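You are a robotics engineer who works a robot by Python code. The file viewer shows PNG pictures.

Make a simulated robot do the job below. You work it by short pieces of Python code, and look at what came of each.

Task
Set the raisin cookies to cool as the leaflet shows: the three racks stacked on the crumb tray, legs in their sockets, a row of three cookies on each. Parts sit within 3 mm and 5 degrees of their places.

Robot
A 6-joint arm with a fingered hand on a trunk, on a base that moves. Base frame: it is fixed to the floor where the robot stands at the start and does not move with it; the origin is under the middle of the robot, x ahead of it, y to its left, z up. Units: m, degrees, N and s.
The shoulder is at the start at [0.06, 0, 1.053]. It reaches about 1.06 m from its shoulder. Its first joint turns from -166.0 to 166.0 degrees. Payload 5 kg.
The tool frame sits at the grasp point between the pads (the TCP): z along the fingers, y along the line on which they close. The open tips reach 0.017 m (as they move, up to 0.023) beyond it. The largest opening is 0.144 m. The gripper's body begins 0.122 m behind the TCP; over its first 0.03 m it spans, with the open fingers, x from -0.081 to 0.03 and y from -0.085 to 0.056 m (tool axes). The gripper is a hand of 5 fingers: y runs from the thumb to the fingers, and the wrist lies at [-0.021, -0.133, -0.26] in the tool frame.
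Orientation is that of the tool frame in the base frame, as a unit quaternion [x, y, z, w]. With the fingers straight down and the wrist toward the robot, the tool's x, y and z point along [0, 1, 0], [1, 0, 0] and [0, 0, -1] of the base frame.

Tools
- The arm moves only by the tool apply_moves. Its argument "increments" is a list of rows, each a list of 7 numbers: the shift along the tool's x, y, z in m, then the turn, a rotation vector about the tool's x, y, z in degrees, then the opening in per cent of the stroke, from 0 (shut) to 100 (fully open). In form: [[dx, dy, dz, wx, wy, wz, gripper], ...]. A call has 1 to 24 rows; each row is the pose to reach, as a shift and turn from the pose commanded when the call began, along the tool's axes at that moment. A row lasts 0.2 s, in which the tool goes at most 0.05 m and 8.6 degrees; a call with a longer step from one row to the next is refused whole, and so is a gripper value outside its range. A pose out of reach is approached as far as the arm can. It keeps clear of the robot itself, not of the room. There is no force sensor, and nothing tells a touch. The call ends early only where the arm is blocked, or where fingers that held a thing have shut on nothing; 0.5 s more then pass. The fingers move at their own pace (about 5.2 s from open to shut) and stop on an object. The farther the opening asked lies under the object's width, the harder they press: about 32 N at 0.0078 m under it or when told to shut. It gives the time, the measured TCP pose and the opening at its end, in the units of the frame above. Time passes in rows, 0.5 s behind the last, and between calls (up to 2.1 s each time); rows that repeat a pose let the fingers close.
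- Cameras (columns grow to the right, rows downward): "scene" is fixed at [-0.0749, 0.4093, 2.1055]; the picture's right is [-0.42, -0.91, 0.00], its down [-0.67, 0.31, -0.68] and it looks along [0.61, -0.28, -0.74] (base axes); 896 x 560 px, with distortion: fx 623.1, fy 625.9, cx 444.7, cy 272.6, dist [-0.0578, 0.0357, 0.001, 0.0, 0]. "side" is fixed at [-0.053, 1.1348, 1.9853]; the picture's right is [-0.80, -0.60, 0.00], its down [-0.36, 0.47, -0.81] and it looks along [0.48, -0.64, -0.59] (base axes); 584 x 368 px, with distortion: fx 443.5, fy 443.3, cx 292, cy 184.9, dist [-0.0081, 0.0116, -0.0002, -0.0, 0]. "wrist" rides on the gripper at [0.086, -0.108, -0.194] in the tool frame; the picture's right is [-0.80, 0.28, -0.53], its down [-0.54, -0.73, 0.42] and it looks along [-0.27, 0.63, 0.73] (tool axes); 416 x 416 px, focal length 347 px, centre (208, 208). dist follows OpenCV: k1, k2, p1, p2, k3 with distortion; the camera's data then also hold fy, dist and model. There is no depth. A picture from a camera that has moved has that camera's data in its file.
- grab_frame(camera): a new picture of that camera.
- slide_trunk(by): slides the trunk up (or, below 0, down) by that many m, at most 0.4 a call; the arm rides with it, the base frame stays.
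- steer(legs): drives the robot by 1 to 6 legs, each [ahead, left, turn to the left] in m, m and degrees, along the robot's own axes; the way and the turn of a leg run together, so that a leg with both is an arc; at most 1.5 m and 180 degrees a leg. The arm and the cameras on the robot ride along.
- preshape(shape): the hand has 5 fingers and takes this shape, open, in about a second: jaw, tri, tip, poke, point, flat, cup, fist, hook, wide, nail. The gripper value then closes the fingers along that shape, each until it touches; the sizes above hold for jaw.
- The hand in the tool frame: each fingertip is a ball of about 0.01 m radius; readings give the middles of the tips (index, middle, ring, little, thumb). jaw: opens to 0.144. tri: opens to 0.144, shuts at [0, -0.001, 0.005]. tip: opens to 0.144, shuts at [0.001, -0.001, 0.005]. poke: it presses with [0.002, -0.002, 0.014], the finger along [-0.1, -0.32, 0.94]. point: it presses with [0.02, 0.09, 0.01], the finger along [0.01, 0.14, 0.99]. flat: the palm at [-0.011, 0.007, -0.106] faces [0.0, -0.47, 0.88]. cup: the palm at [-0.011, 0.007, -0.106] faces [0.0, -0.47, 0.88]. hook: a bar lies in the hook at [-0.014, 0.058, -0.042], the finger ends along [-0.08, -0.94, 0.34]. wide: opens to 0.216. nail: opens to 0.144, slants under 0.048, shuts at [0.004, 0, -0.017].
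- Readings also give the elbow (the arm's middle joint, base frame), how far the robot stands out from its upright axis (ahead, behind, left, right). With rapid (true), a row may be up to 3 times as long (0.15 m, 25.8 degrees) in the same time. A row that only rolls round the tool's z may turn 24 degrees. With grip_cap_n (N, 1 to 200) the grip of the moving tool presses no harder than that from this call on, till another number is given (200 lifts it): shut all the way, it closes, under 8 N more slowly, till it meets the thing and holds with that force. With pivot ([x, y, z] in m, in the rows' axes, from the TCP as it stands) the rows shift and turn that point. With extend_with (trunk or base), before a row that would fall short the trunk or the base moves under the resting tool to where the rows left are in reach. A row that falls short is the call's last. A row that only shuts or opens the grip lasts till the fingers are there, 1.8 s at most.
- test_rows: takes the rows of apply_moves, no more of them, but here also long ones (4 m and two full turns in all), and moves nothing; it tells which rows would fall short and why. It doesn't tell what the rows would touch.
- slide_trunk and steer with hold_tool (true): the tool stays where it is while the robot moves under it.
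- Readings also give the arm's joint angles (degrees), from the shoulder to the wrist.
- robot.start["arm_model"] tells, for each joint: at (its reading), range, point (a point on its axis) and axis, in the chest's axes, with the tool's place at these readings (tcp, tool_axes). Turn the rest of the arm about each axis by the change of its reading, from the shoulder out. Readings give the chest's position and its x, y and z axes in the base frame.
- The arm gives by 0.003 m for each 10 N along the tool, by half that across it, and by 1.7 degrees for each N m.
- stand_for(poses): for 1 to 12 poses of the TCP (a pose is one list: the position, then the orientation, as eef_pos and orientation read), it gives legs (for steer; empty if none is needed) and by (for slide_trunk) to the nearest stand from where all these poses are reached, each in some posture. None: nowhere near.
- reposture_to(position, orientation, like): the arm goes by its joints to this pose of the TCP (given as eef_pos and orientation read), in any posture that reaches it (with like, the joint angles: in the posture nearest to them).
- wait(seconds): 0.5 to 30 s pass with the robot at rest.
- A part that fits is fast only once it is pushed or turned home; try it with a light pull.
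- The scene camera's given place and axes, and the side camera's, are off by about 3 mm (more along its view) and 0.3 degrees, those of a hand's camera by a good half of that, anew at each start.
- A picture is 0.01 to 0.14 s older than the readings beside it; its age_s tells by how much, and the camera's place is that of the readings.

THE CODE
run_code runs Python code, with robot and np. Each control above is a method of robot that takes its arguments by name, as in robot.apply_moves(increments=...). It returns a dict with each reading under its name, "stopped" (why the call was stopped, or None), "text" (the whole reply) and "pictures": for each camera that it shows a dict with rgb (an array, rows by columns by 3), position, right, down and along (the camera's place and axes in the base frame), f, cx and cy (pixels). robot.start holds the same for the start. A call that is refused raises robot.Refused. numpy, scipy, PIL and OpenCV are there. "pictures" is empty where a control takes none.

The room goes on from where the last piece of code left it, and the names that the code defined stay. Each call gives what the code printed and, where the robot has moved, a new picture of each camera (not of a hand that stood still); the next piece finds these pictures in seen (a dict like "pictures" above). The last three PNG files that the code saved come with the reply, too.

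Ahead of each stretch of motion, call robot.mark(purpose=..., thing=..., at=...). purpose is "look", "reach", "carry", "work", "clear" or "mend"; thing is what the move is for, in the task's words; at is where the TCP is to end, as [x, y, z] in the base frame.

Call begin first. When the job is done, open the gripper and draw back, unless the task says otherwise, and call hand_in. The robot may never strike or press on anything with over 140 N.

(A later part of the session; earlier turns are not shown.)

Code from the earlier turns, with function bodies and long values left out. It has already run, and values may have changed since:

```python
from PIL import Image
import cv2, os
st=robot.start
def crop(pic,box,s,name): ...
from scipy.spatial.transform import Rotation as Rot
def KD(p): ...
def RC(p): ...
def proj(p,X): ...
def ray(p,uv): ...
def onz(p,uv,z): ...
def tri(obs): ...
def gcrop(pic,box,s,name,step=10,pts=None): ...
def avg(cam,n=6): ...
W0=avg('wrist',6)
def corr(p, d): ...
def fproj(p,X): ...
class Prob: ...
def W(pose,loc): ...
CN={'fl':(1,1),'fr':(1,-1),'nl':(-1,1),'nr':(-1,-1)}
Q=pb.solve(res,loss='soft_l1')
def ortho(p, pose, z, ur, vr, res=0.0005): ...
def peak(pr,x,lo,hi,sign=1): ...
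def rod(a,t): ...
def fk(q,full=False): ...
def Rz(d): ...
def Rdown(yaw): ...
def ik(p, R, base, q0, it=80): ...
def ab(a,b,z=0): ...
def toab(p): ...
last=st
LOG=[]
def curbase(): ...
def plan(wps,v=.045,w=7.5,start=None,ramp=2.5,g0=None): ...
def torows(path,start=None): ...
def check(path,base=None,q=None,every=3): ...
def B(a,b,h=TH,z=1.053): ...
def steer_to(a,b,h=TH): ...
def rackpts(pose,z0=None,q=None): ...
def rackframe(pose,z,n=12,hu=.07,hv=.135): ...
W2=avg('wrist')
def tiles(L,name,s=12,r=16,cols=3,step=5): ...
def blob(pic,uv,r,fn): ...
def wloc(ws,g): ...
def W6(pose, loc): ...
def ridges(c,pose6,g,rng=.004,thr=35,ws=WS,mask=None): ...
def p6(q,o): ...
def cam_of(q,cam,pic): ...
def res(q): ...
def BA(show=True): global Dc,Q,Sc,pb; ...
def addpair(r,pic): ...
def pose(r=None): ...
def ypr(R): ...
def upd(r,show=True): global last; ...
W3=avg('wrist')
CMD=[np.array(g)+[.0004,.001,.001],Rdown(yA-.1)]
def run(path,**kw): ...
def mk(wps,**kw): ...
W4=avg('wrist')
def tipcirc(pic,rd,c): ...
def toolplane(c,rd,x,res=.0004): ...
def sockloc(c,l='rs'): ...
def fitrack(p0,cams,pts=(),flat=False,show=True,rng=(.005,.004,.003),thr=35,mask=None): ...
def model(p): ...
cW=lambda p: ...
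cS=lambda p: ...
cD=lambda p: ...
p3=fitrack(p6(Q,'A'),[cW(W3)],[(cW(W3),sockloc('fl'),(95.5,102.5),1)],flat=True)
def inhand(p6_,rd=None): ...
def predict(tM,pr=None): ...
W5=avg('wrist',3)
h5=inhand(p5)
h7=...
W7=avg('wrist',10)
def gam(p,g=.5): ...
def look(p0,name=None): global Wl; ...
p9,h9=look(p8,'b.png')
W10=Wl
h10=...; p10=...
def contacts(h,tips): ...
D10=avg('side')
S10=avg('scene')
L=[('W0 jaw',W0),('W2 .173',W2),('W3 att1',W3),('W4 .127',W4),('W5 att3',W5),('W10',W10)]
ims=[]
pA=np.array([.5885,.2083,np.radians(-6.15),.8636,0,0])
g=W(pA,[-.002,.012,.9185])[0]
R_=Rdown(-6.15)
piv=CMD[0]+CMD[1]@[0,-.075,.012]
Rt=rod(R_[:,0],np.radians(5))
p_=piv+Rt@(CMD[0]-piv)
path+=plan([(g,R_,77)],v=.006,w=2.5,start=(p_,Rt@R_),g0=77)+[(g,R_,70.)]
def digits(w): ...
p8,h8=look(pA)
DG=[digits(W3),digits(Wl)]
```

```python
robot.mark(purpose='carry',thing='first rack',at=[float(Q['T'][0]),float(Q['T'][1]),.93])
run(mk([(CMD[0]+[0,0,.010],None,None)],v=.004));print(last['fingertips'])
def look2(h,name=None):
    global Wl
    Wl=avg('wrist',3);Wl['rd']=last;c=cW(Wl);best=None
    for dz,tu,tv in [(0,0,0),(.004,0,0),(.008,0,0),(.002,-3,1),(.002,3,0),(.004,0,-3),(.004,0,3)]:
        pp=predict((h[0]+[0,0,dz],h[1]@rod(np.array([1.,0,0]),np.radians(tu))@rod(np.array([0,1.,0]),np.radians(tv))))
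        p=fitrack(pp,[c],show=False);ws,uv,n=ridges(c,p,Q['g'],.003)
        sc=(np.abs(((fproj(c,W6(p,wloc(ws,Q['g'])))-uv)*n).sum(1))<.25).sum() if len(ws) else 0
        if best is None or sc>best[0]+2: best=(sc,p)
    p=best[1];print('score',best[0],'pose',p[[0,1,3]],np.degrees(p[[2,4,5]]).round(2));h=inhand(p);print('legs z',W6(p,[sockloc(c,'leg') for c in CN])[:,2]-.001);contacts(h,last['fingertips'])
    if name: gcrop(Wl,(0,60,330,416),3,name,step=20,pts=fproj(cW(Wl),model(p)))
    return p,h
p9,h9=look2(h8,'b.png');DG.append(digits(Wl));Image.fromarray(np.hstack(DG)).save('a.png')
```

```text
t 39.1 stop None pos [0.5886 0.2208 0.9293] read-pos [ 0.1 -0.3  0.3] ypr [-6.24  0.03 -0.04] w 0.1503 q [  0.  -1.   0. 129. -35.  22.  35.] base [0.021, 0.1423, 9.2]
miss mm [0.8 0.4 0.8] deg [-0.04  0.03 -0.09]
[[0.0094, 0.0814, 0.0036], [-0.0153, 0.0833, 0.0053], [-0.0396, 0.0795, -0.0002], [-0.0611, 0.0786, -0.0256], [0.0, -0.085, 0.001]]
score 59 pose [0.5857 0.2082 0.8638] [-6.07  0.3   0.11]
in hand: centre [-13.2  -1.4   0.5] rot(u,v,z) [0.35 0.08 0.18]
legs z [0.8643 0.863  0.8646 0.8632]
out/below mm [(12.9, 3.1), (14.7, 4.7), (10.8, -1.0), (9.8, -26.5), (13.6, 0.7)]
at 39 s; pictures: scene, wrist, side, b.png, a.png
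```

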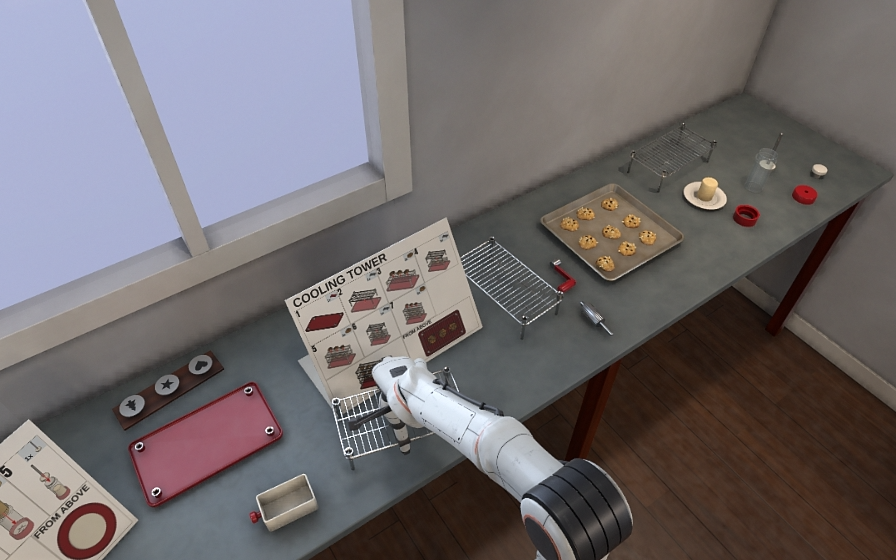

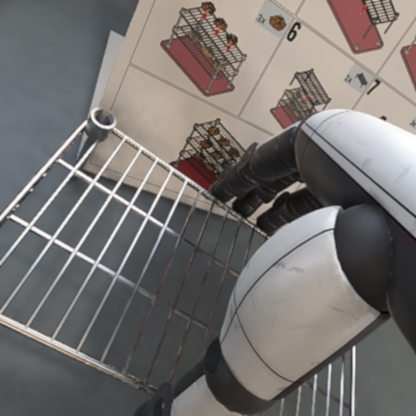

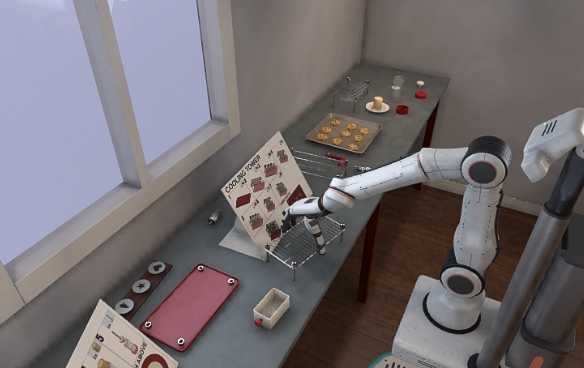

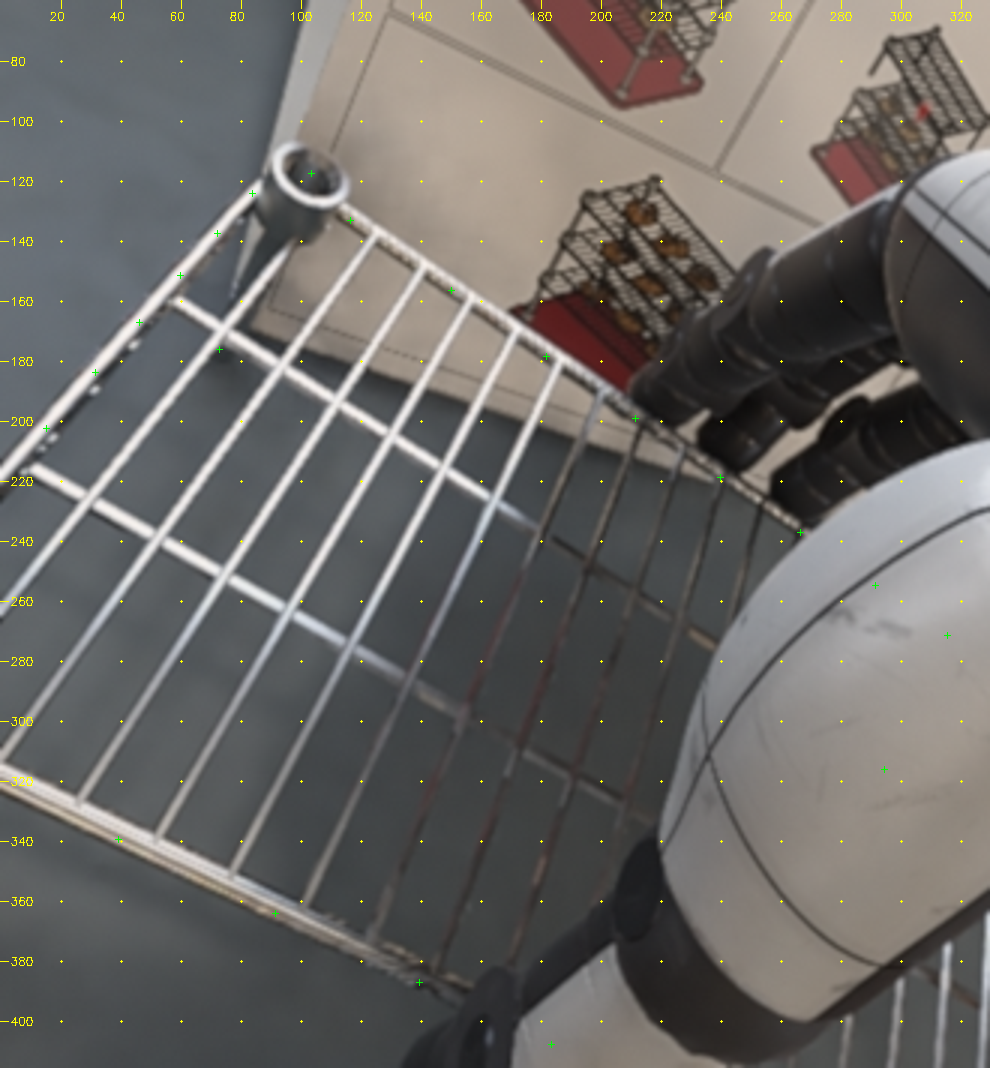

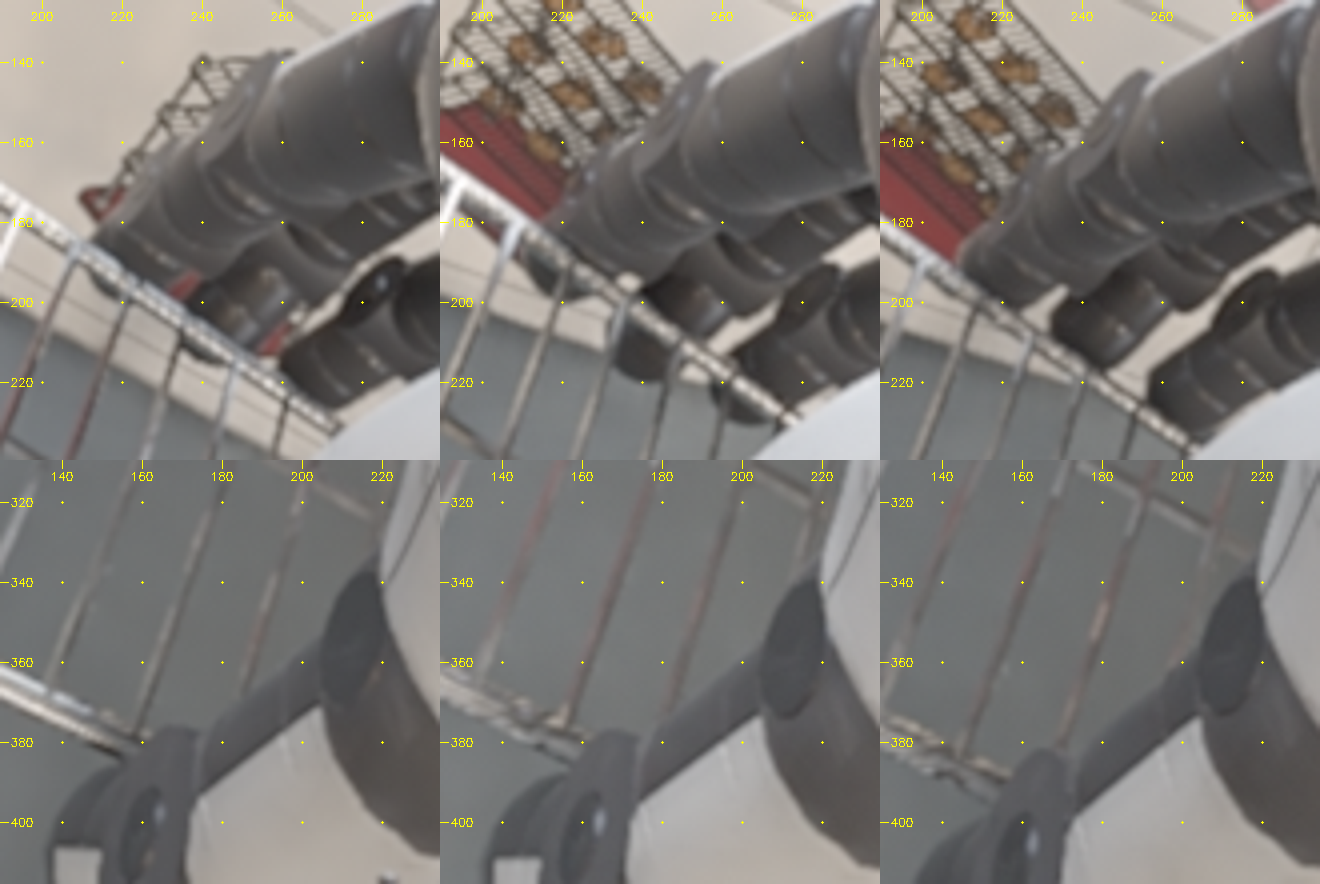

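```python
pA=np.array([.5857,.2082,np.radians(-6.07),.8636,0,0])
g=W(pA,[-.001,.012,.9145])[0]
robot.mark(purpose='mend',thing='first rack',at=g.tolist())
R_=Rdown(-6.0);R_=rod(R_[:,0],np.radians(-3))@R_
path=[(*CMD,77.)]+mk([(g,R_,77)],v=.007,w=2.5,g0=77)+[(g,R_,67.)]*2
run(path);print(last['fingertips'])
p8,h8=look(pA);contacts(h8,last['fingertips']);DG=[DG[1],digits(Wl)]
Image.fromarray(np.hstack(DG)).save('a.png')
```

```text
t 42.8 stop None pos [0.5876 0.2207 0.9157] read-pos [-0.9 -0.8 -0.3] ypr [-6.12 -3.05 -0.04] w 0.1365 q [ -0.  -2.   0. 132. -50.  16.  52.] base [0.021, 0.1423, 9.2]
miss mm [1.7 0.4 1.2] deg [-0.05 -0.05 -0.12]
[[0.008, 0.0864, 0.0023], [-0.0149, 0.0814, 0.005], [-0.0395, 0.0825, 0.0], [-0.0611, 0.0786, -0.0256], [-0.0005, -0.0827, 0.0023]]
pose [0.5875 0.2077 0.8636] deg [-6.19  0.3   0.06] n [63] med 0.14 pts [] sd [0.0004 0.0002 0.001  0.0002 0.0017 0.0043]
in hand: centre [-13.2   2.  -12.8] rot(u,v,z) [ 0.34  3.11 -0.08]
legs z [0.8642 0.8629 0.8644 0.863 ]
out/below mm [(15.1, 10.6), (10.3, 13.5), (11.1, 8.3), (5.9, -17.2), (13.7, 19.8)]
at 43 s; pictures: scene, wrist, side, a.png
```

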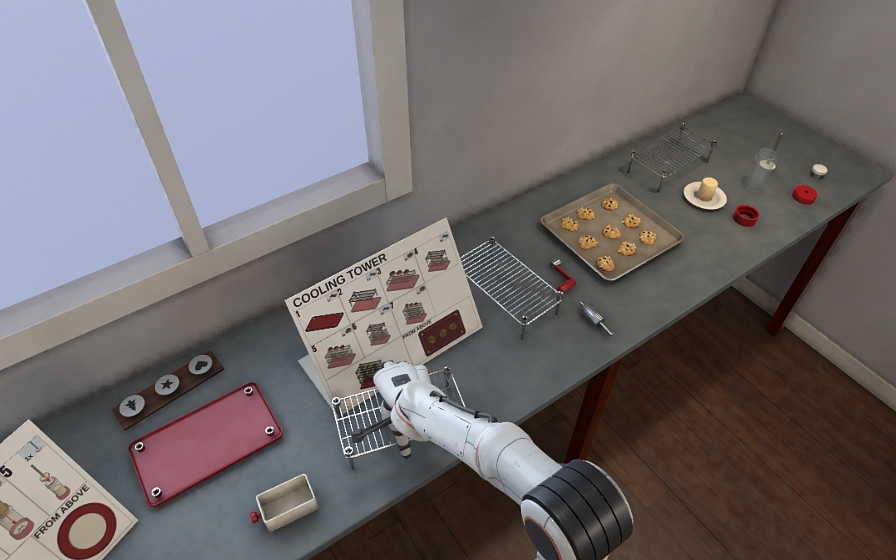

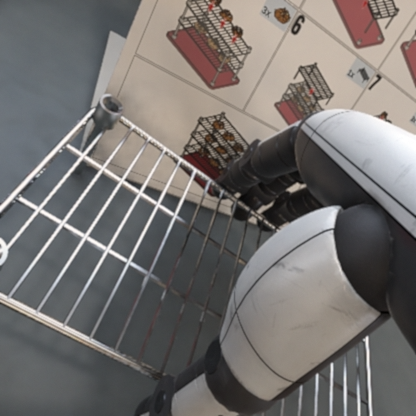

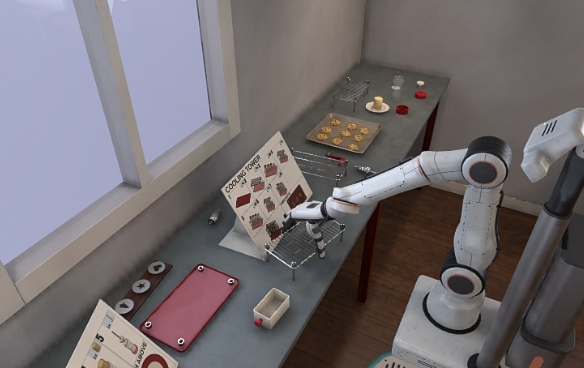

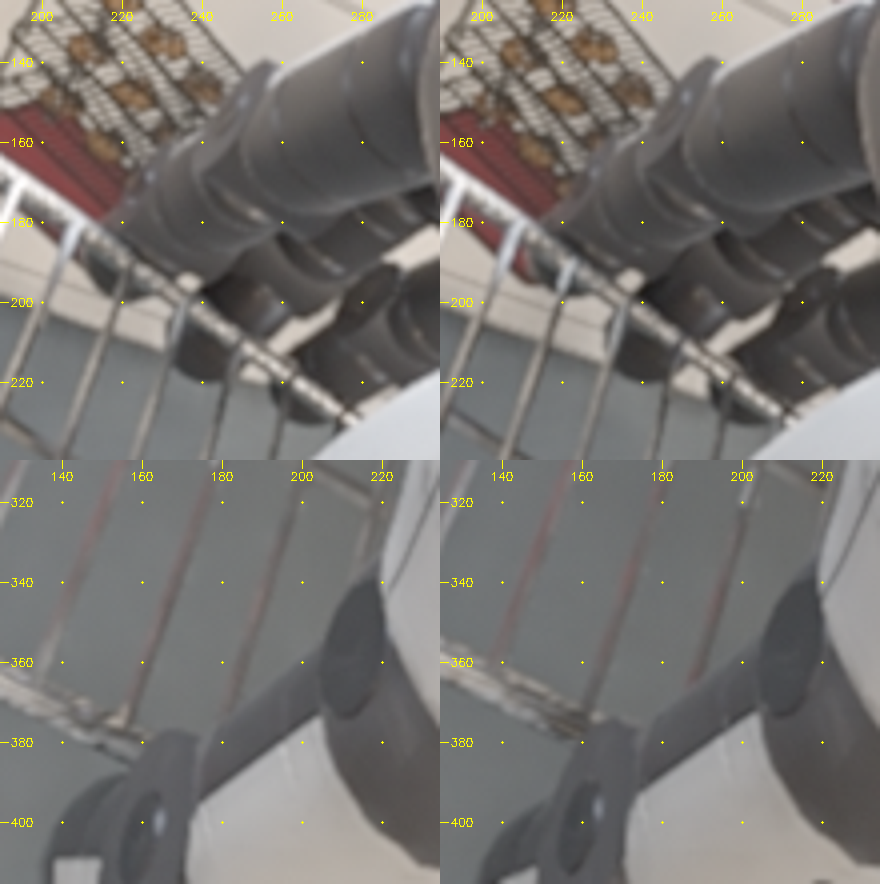

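```python
DG=[DG[1]]
for i in range(2):
    upd(robot.wait(seconds=.5));print(last['fingertips'])
    p8,h8=look(p8);contacts(h8,last['fingertips']);DG.append(digits(Wl))
Image.fromarray(np.hstack(DG)).save('a.png')
print(last['text'])
```

```text
t 43.3 stop None pos [0.5875 0.2206 0.9155] read-pos [-1.  -0.8 -0.3] ypr [-6.1  -2.98 -0.09] w 0.152 q [ -0.  -2.   0. 132. -50.  17.  52.] base [0.021, 0.1423, 9.2]
[[0.008, 0.0864, 0.0023], [-0.0145, 0.082, 0.0041], [-0.0386, 0.0823, 0.0003], [-0.0611, 0.0786, -0.0256], [-0.0002, -0.0841, 0.001]]
pose [0.5871 0.2078 0.8637] deg [-6.15  0.33  0.06] n [61] med 0.17 pts [] sd [0.0004 0.0002 0.001  0.0002 0.0018 0.0048]
in hand: centre [-13.2   1.7 -13. ] rot(u,v,z) [ 0.42  3.04 -0.06]
legs z [0.8643 0.8629 0.8645 0.863 ]
out/below mm [(15.4, 11.0), (11.1, 12.8), (11.2, 8.9), (6.2, -17.0), (14.9, 18.7)]
t 44.0 stop None pos [0.5864 0.2211 0.915 ] read-pos [0.5 0.6 1.2] ypr [-6.14 -2.76 -0.05] w 0.1363 q [ -0.  -2.   0. 132. -48.  17.  51.] base [0.021, 0.1423, 9.2]
[[0.0082, 0.0854, 0.002], [-0.0146, 0.0779, 0.0053], [-0.0386, 0.0823, 0.0003], [-0.0611, 0.0786, -0.0256], [-0.0002, -0.0802, 0.0029]]
pose [0.5869 0.2081 0.8628] deg [-6.33  0.35  0.11] n [64] med 0.13 pts [] sd [0.0004 0.0002 0.001  0.0002 0.0018 0.0043]
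in hand: centre [-13.3   2.7 -12.7] rot(u,v,z) [ 0.4   2.86 -0.2 ]
legs z [0.8635 0.8619 0.8637 0.8622]
out/below mm [(13.3, 10.7), (6.0, 14.2), (10.2, 8.9), (5.3, -17.0), (12.1, 19.8)]
t: 44.0
eef_pos: [0.5869, 0.2217, 0.9162]
orientation: [0.743, 0.668, 0.016, 0.018]
grip_width: 0.1363
shape: wide
fingertips: [[0.0082, 0.0854, 0.002], [-0.0146, 0.0779, 0.0053], [-0.0386, 0.0823, 0.0003], [-0.0611, 0.0786, -0.0256], [-0.0002, -0.0802, 0.0029]]
joint angles: [-0.2, -1.5, 0.0, 132.3, -48.4, 16.7, 51.2]
elbow: [0.1056, 0.1591, 1.4038]
trunk travel left (down, up): [-0.462, 0.128]
robot x, y, heading: [0.021, 0.1423, 9.2]
stands out: [0.673, 0.319, 0.319, 0.319]
chest position: [0.0181, 0.1448, 1.0526]
chest axes: [[0.9867, 0.1628, -0.0005], [-0.1628, 0.9867, -0.0004], [0.0004, 0.0004, 1.0]]
at 44 s; pictures: scene, wrist, side, a.png
```

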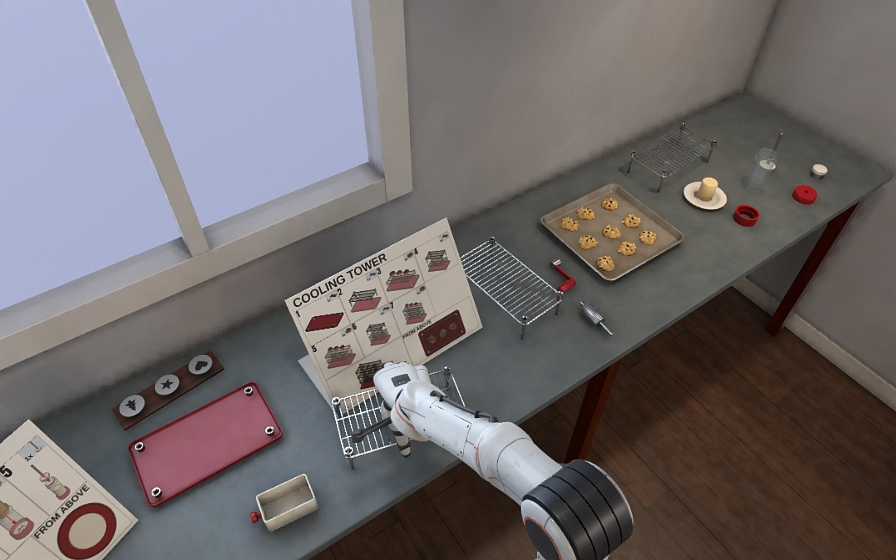

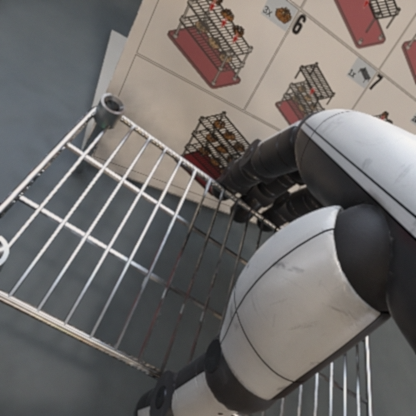

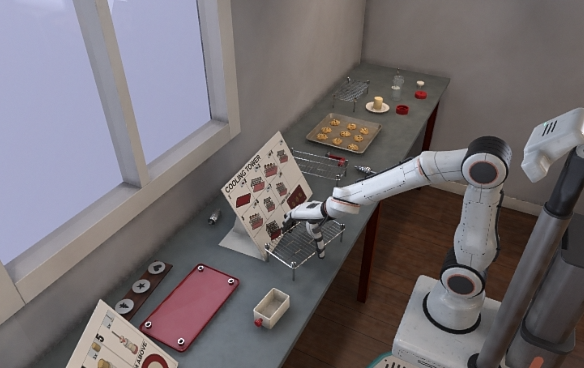

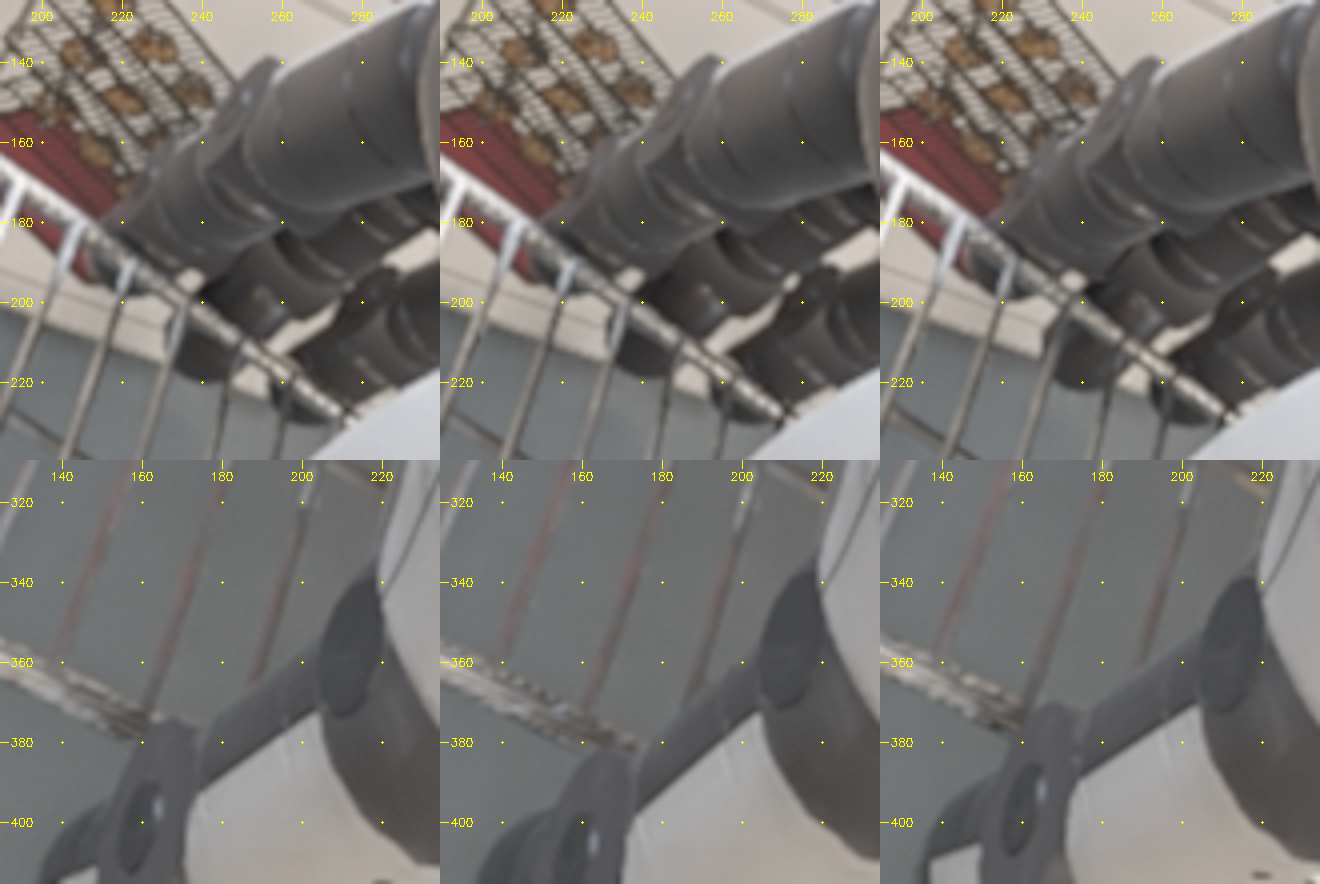

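```python
run([(*CMD,50.)]*3,grip_cap_n=8);print(last['fingertips'])
p8,h8=look(p8);contacts(h8,last['fingertips']);DG=[DG[1],digits(Wl)]
Image.fromarray(np.hstack(DG)).save('a.png')
```

```text
t 44.8 stop None pos [0.587  0.2211 0.9151] read-pos [0.4 0.6 1.1] ypr [-6.19 -2.82 -0.07] w 0.1366 q [ -0.  -2.   0. 132. -49.  17.  52.] base [0.021, 0.1423, 9.2]
miss mm [1.  0.9 0.6] deg [-0.05  0.19 -0.19]
[[0.0082, 0.0854, 0.002], [-0.0148, 0.0795, 0.0045], [-0.0397, 0.0831, 0.0006], [-0.0611, 0.0786, -0.0256], [0.0001, -0.0814, 0.0009]]
pose [0.5869 0.2081 0.8628] deg [-6.3   0.34  0.12] n [62] med 0.13 pts [] sd [0.0004 0.0002 0.001  0.0002 0.0017 0.0042]
in hand: centre [-13.4   2.1 -12.6] rot(u,v,z) [ 0.41  2.93 -0.11]
legs z [0.8634 0.8619 0.8637 0.8622]
out/below mm [(13.9, 10.5), (8.2, 13.1), (11.6, 8.9), (5.8, -17.2), (12.7, 17.9)]
at 45 s; pictures: scene, wrist, side, a.png
```

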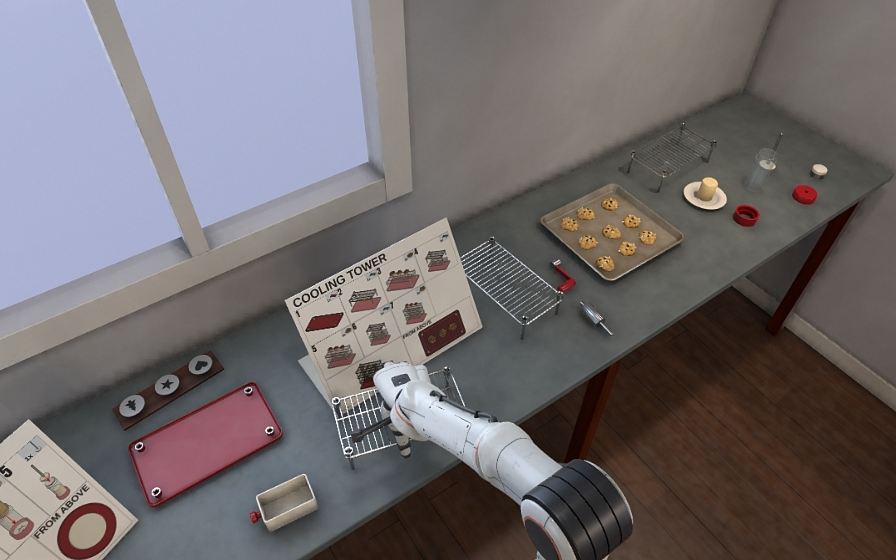

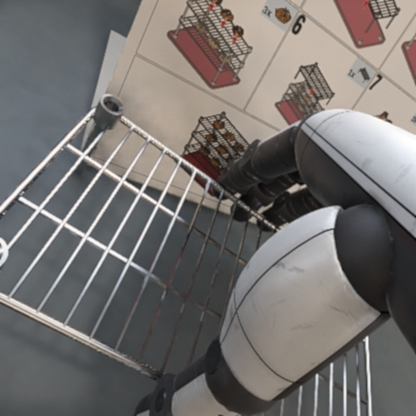

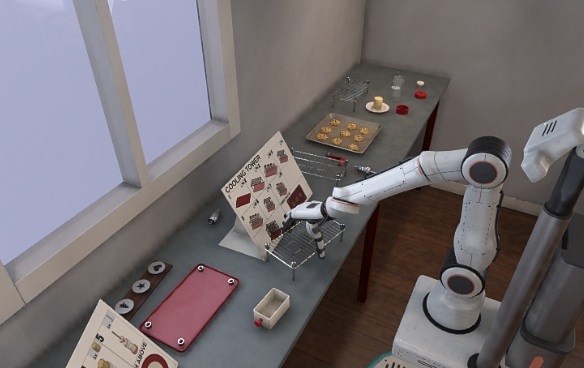

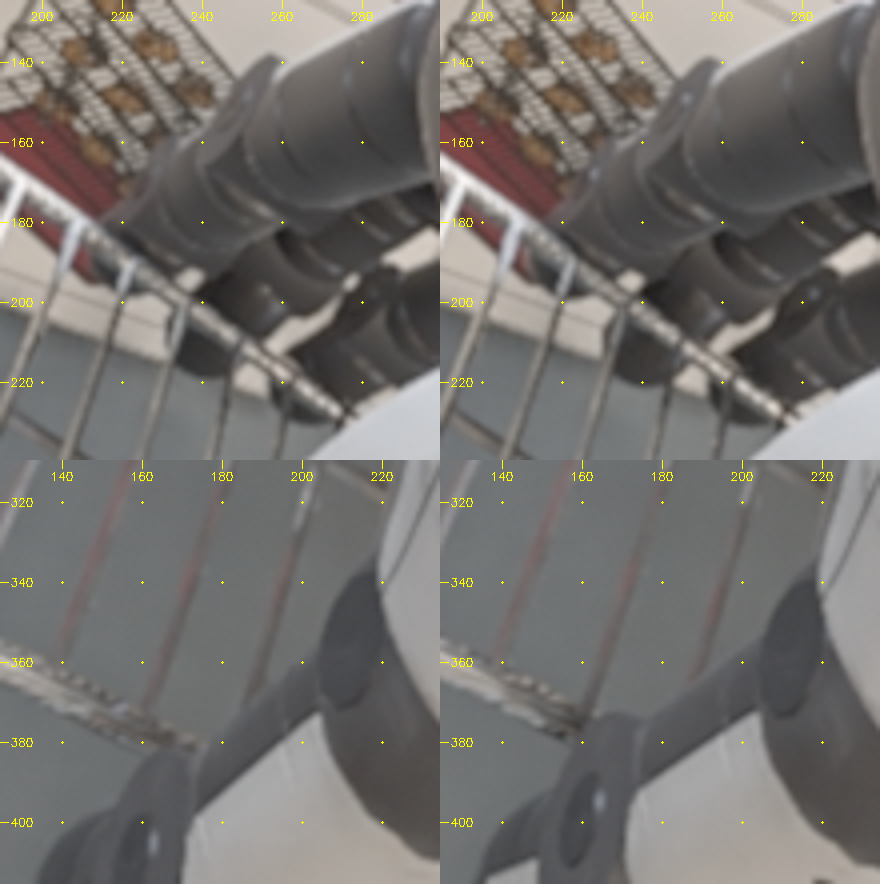

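```python
robot.mark(purpose='carry',thing='first rack',at=[float(Q['T'][0]),float(Q['T'][1]),.93])
run(mk([(CMD[0]+[0,0,.010],None,None)],v=.004));print(last['fingertips'])
p9,h9=look2(h8);DG.append(digits(Wl));Image.fromarray(np.hstack(DG)).save('a.png')
```

```text
t 46.1 stop None pos [0.5866 0.2202 0.9259] read-pos [-1.  1. -1.] ypr [-6.17 -2.93 -0.08] w 0.1366 q [ -0.  -3.   0. 132. -45.  18.  47.] base [0.021, 0.1423, 9.2]
miss mm [ 0.7 -0.1  1.4] deg [-0.07  0.08 -0.17]
[[0.0082, 0.0854, 0.002], [-0.0148, 0.0795, 0.0045], [-0.0387, 0.0823, 0.0006], [-0.0611, 0.0786, -0.0256], [0.0001, -0.0814, 0.0009]]
score 58 pose [0.5868 0.2081 0.8727] [-6.32  1.13 -0.13]
in hand: centre [-13.2   2.  -11.7] rot(u,v,z) [ 1.2   2.8  -0.19]
legs z [0.8754 0.8704 0.8751 0.8701]
out/below mm [(14.0, 10.1), (8.3, 12.4), (10.9, 7.9), (6.0, -18.6), (12.7, 17.0)]
at 46 s; pictures: scene, wrist, side, a.png
```

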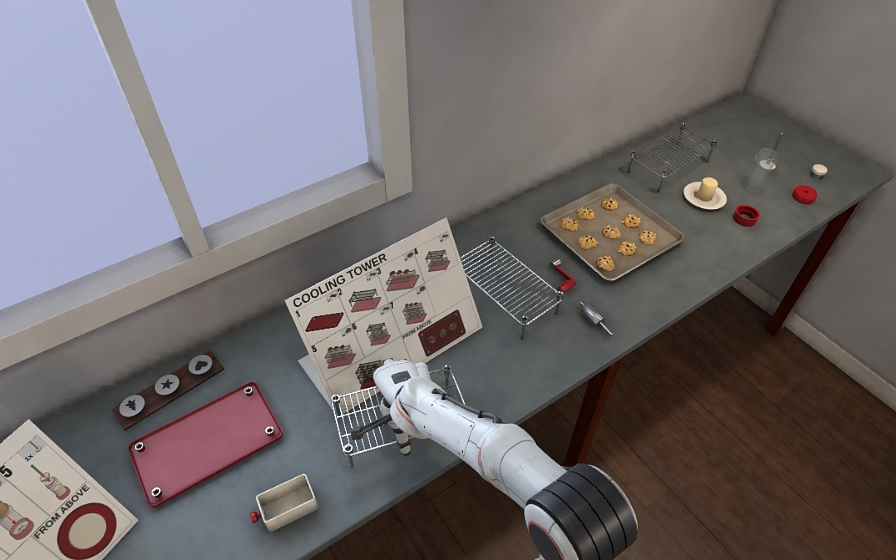

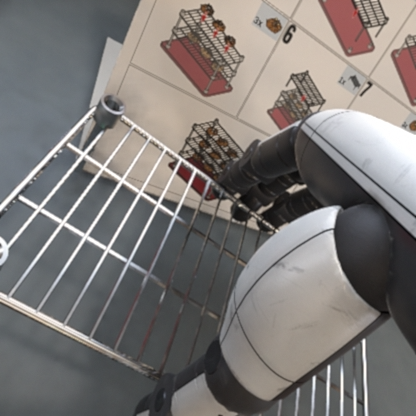

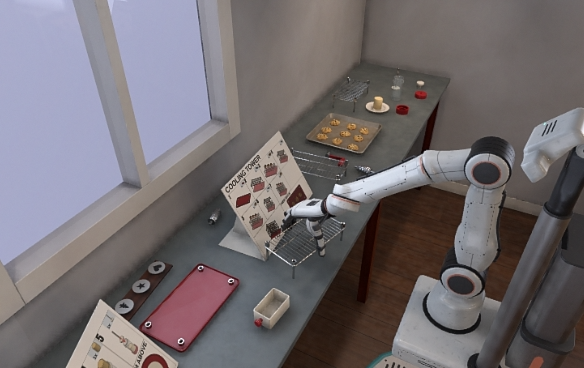

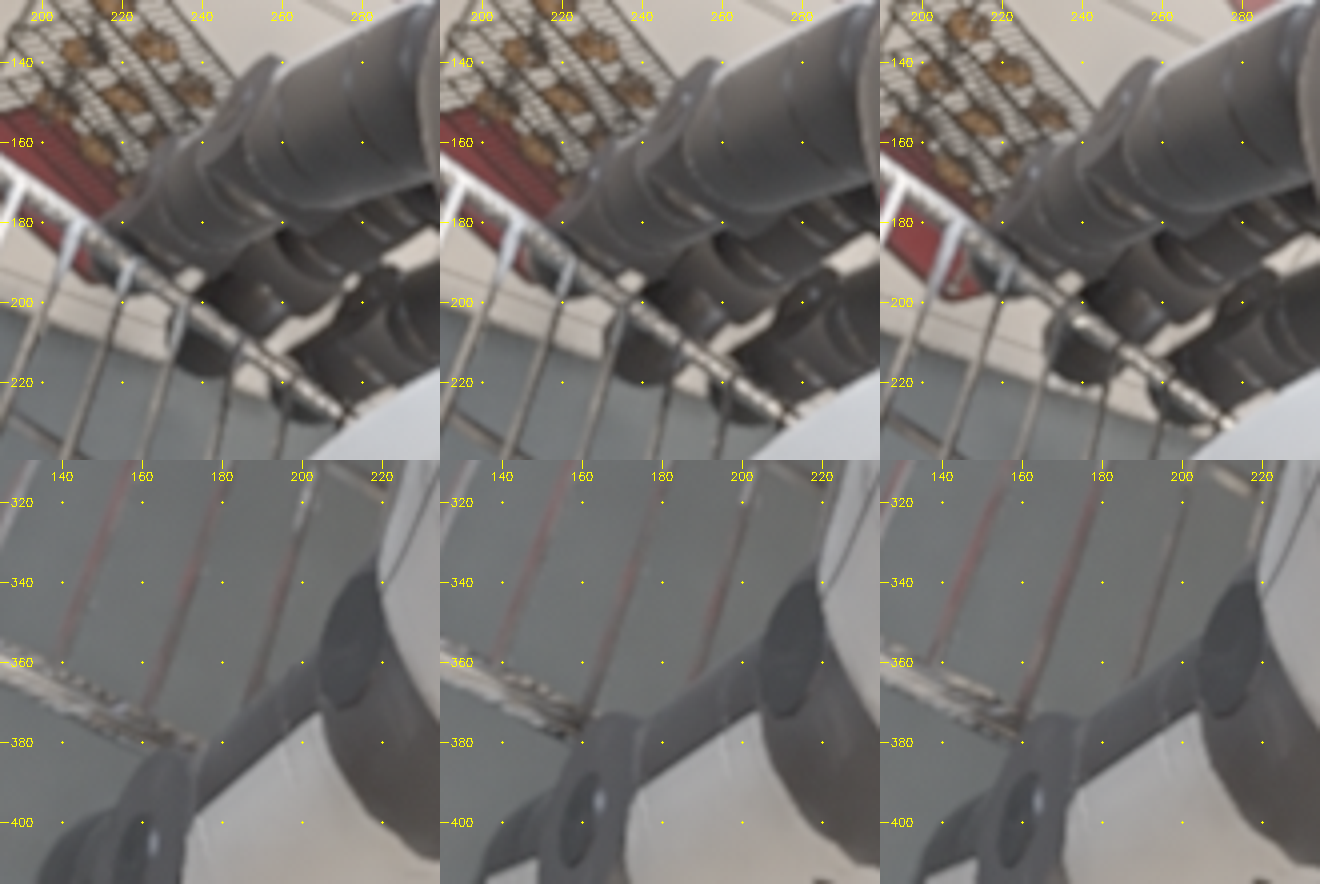

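```python
def toolfor(p6t,h):
    # tool pose that puts the held rack at p6t
    Rr=Rot.from_euler('ZXY',[p6t[2],p6t[4],p6t[5]]).as_matrix();R=Rr@h[1].T
    return W6(p6t,[0,0,.065])[0]-R@h[0],R
path=mk([(CMD[0]+[0,0,.02],None,None),(CMD[0]+ab(0,.04,.065),Rz(5)@CMD[1],None)],v=.014,w=2.5)
run(path);print(last['fingertips'])
p10,h10=look2(h9)
```

```text
t 48.3 stop None pos [0.5794 0.2609 0.9893] read-pos [0.4 0.6 1.2] ypr [-1.19 -3.06 -0.05] w 0.138 q [ -4.  -8.   0. 127. -31.  27.  27.] base [0.021, 0.1423, 9.2]
miss mm [ 0.   1.2 -0.2] deg [-0.05 -0.05 -0.2 ]
[[0.0082, 0.0851, 0.0026], [-0.0143, 0.0801, 0.0068], [-0.0386, 0.0826, 0.0008], [-0.0611, 0.0786, -0.0256], [-0.0003, -0.0835, 0.0016]]
score 52 pose [0.5807 0.2487 0.9358] [-1.42  0.89 -0.32]
in hand: centre [-13.2   1.8 -11.4] rot(u,v,z) [ 0.93  2.73 -0.25]
legs z [0.9381 0.9341 0.9374 0.9335]
out/below mm [(13.8, 10.4), (9.1, 14.4), (11.4, 7.9), (6.2, -18.6), (14.6, 17.3)]
at 48 s; pictures: scene, wrist, side
```

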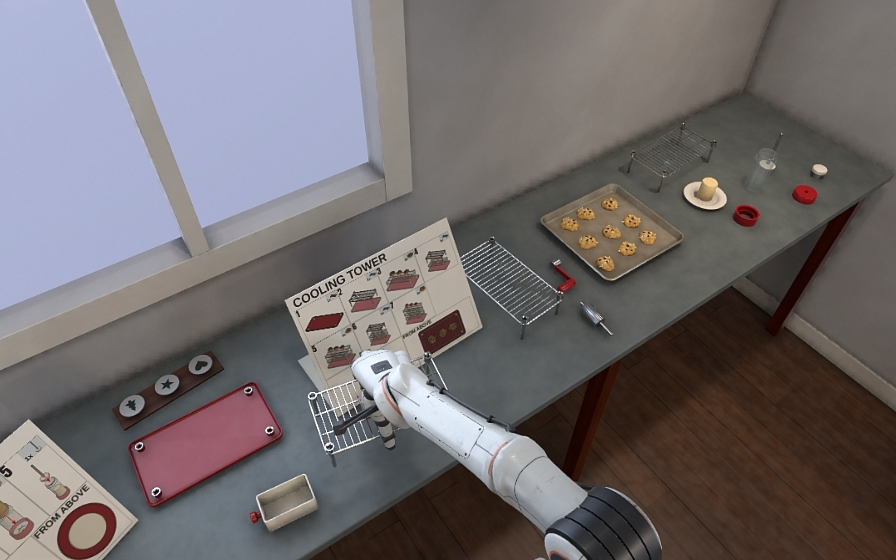

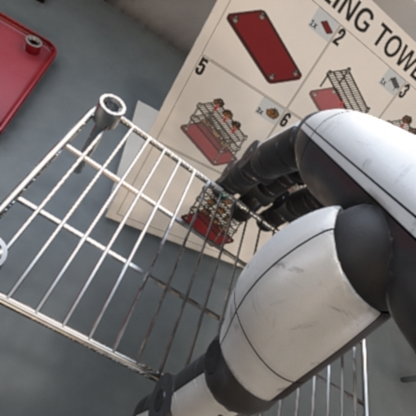

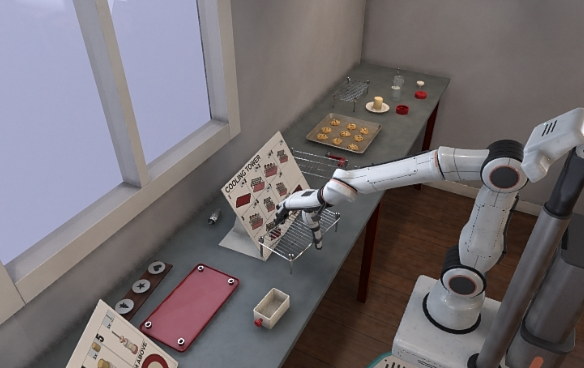

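```python
pT=np.array([*Q['T'],.900,0,0]);pt,Rt=toolfor(pT,h10)
path=mk([(ab(.655,.39,.997),Rz(-3)@Rt,None),(ab(.76,.485,.985),Rt,None),(pt,Rt,None)],v=.032,w=3,ramp=4)
check(path,every=4)
run(path);print(last['fingertips'])
p11,h11=look2(h10);W11=Wl;S11=avg('scene');D11=avg('side')
def traysock(): return W(Q['T'],[[a*Q['h'][0],b*Q['h'][1],Q['z'][0]+Q['z'][1]] for a,b in CN.values()])
gcrop(W11,(0,60,416,416),3,'a.png',step=20,pts=fproj(cW(W11),np.r_[model(p11)[:8],traysock()]))
gcrop(S11,(110,345,310,515),6,'b.png',pts=fproj(cS(S11),np.r_[model(p11)[:8],traysock()]))
gcrop(D11,(125,220,255,360),8,'c.png',pts=fproj(cD(D11),np.r_[model(p11)[:8],traysock()]))
```

```text
0 [0.616 0.168 0.99 ] [ -5.  -8.   0. 127. -32.  28.  28.] dq 1 e 0.0
4 [0.632 0.266 0.996] [-18.  -3.   0. 121. -43.  34.  41.] dq 4 e 0.0
8 [0.654 0.386 0.997] [-30.   7.   0. 109. -49.  41.  49.] dq 3 e 0.0
12 [0.734 0.473 0.989] [-33.  25.   0.  87. -47.  46.  42.] dq 6 e 0.0
16 [0.814 0.496 0.957] [-31.  40.   0.  68. -43.  48.  36.] dq 3 e 0.0
17 [0.82  0.496 0.953] [-31.  41.   0.  67. -43.  48.  35.] dq 1 e 0.0
t 52.3 stop None pos [0.7278 0.6244 0.9526] read-pos [-0.   0.4  0. ] ypr [ 9.72 -2.46 -0.93] w 0.1424 q [-31.  41.   0.  66. -43.  48.  34.] base [0.021, 0.1423, 9.2]
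miss mm [ 1.   0.4 -0.7] deg [-0.03  0.27  0.09]
[[0.0078, 0.0832, 0.0038], [-0.0163, 0.0785, 0.006], [-0.0394, 0.0804, 0.0012], [-0.0598, 0.0711, -0.0224], [-0.0007, -0.0872, 0.001]]
score 70 pose [0.7256 0.6128 0.8949] [9.65 1.82 2.11]
in hand: centre [-13.2  -1.5  -7.1] rot(u,v,z) [ 2.74  4.57 -0.04]
legs z [0.8967 0.8887 0.9011 0.8932]
out/below mm [(15.3, 5.1), (10.8, 6.5), (12.3, 0.5), (1.1, -23.2), (14.8, 15.5)]
at 52 s; pictures: scene, wrist, side, a.png, b.png, c.png
```

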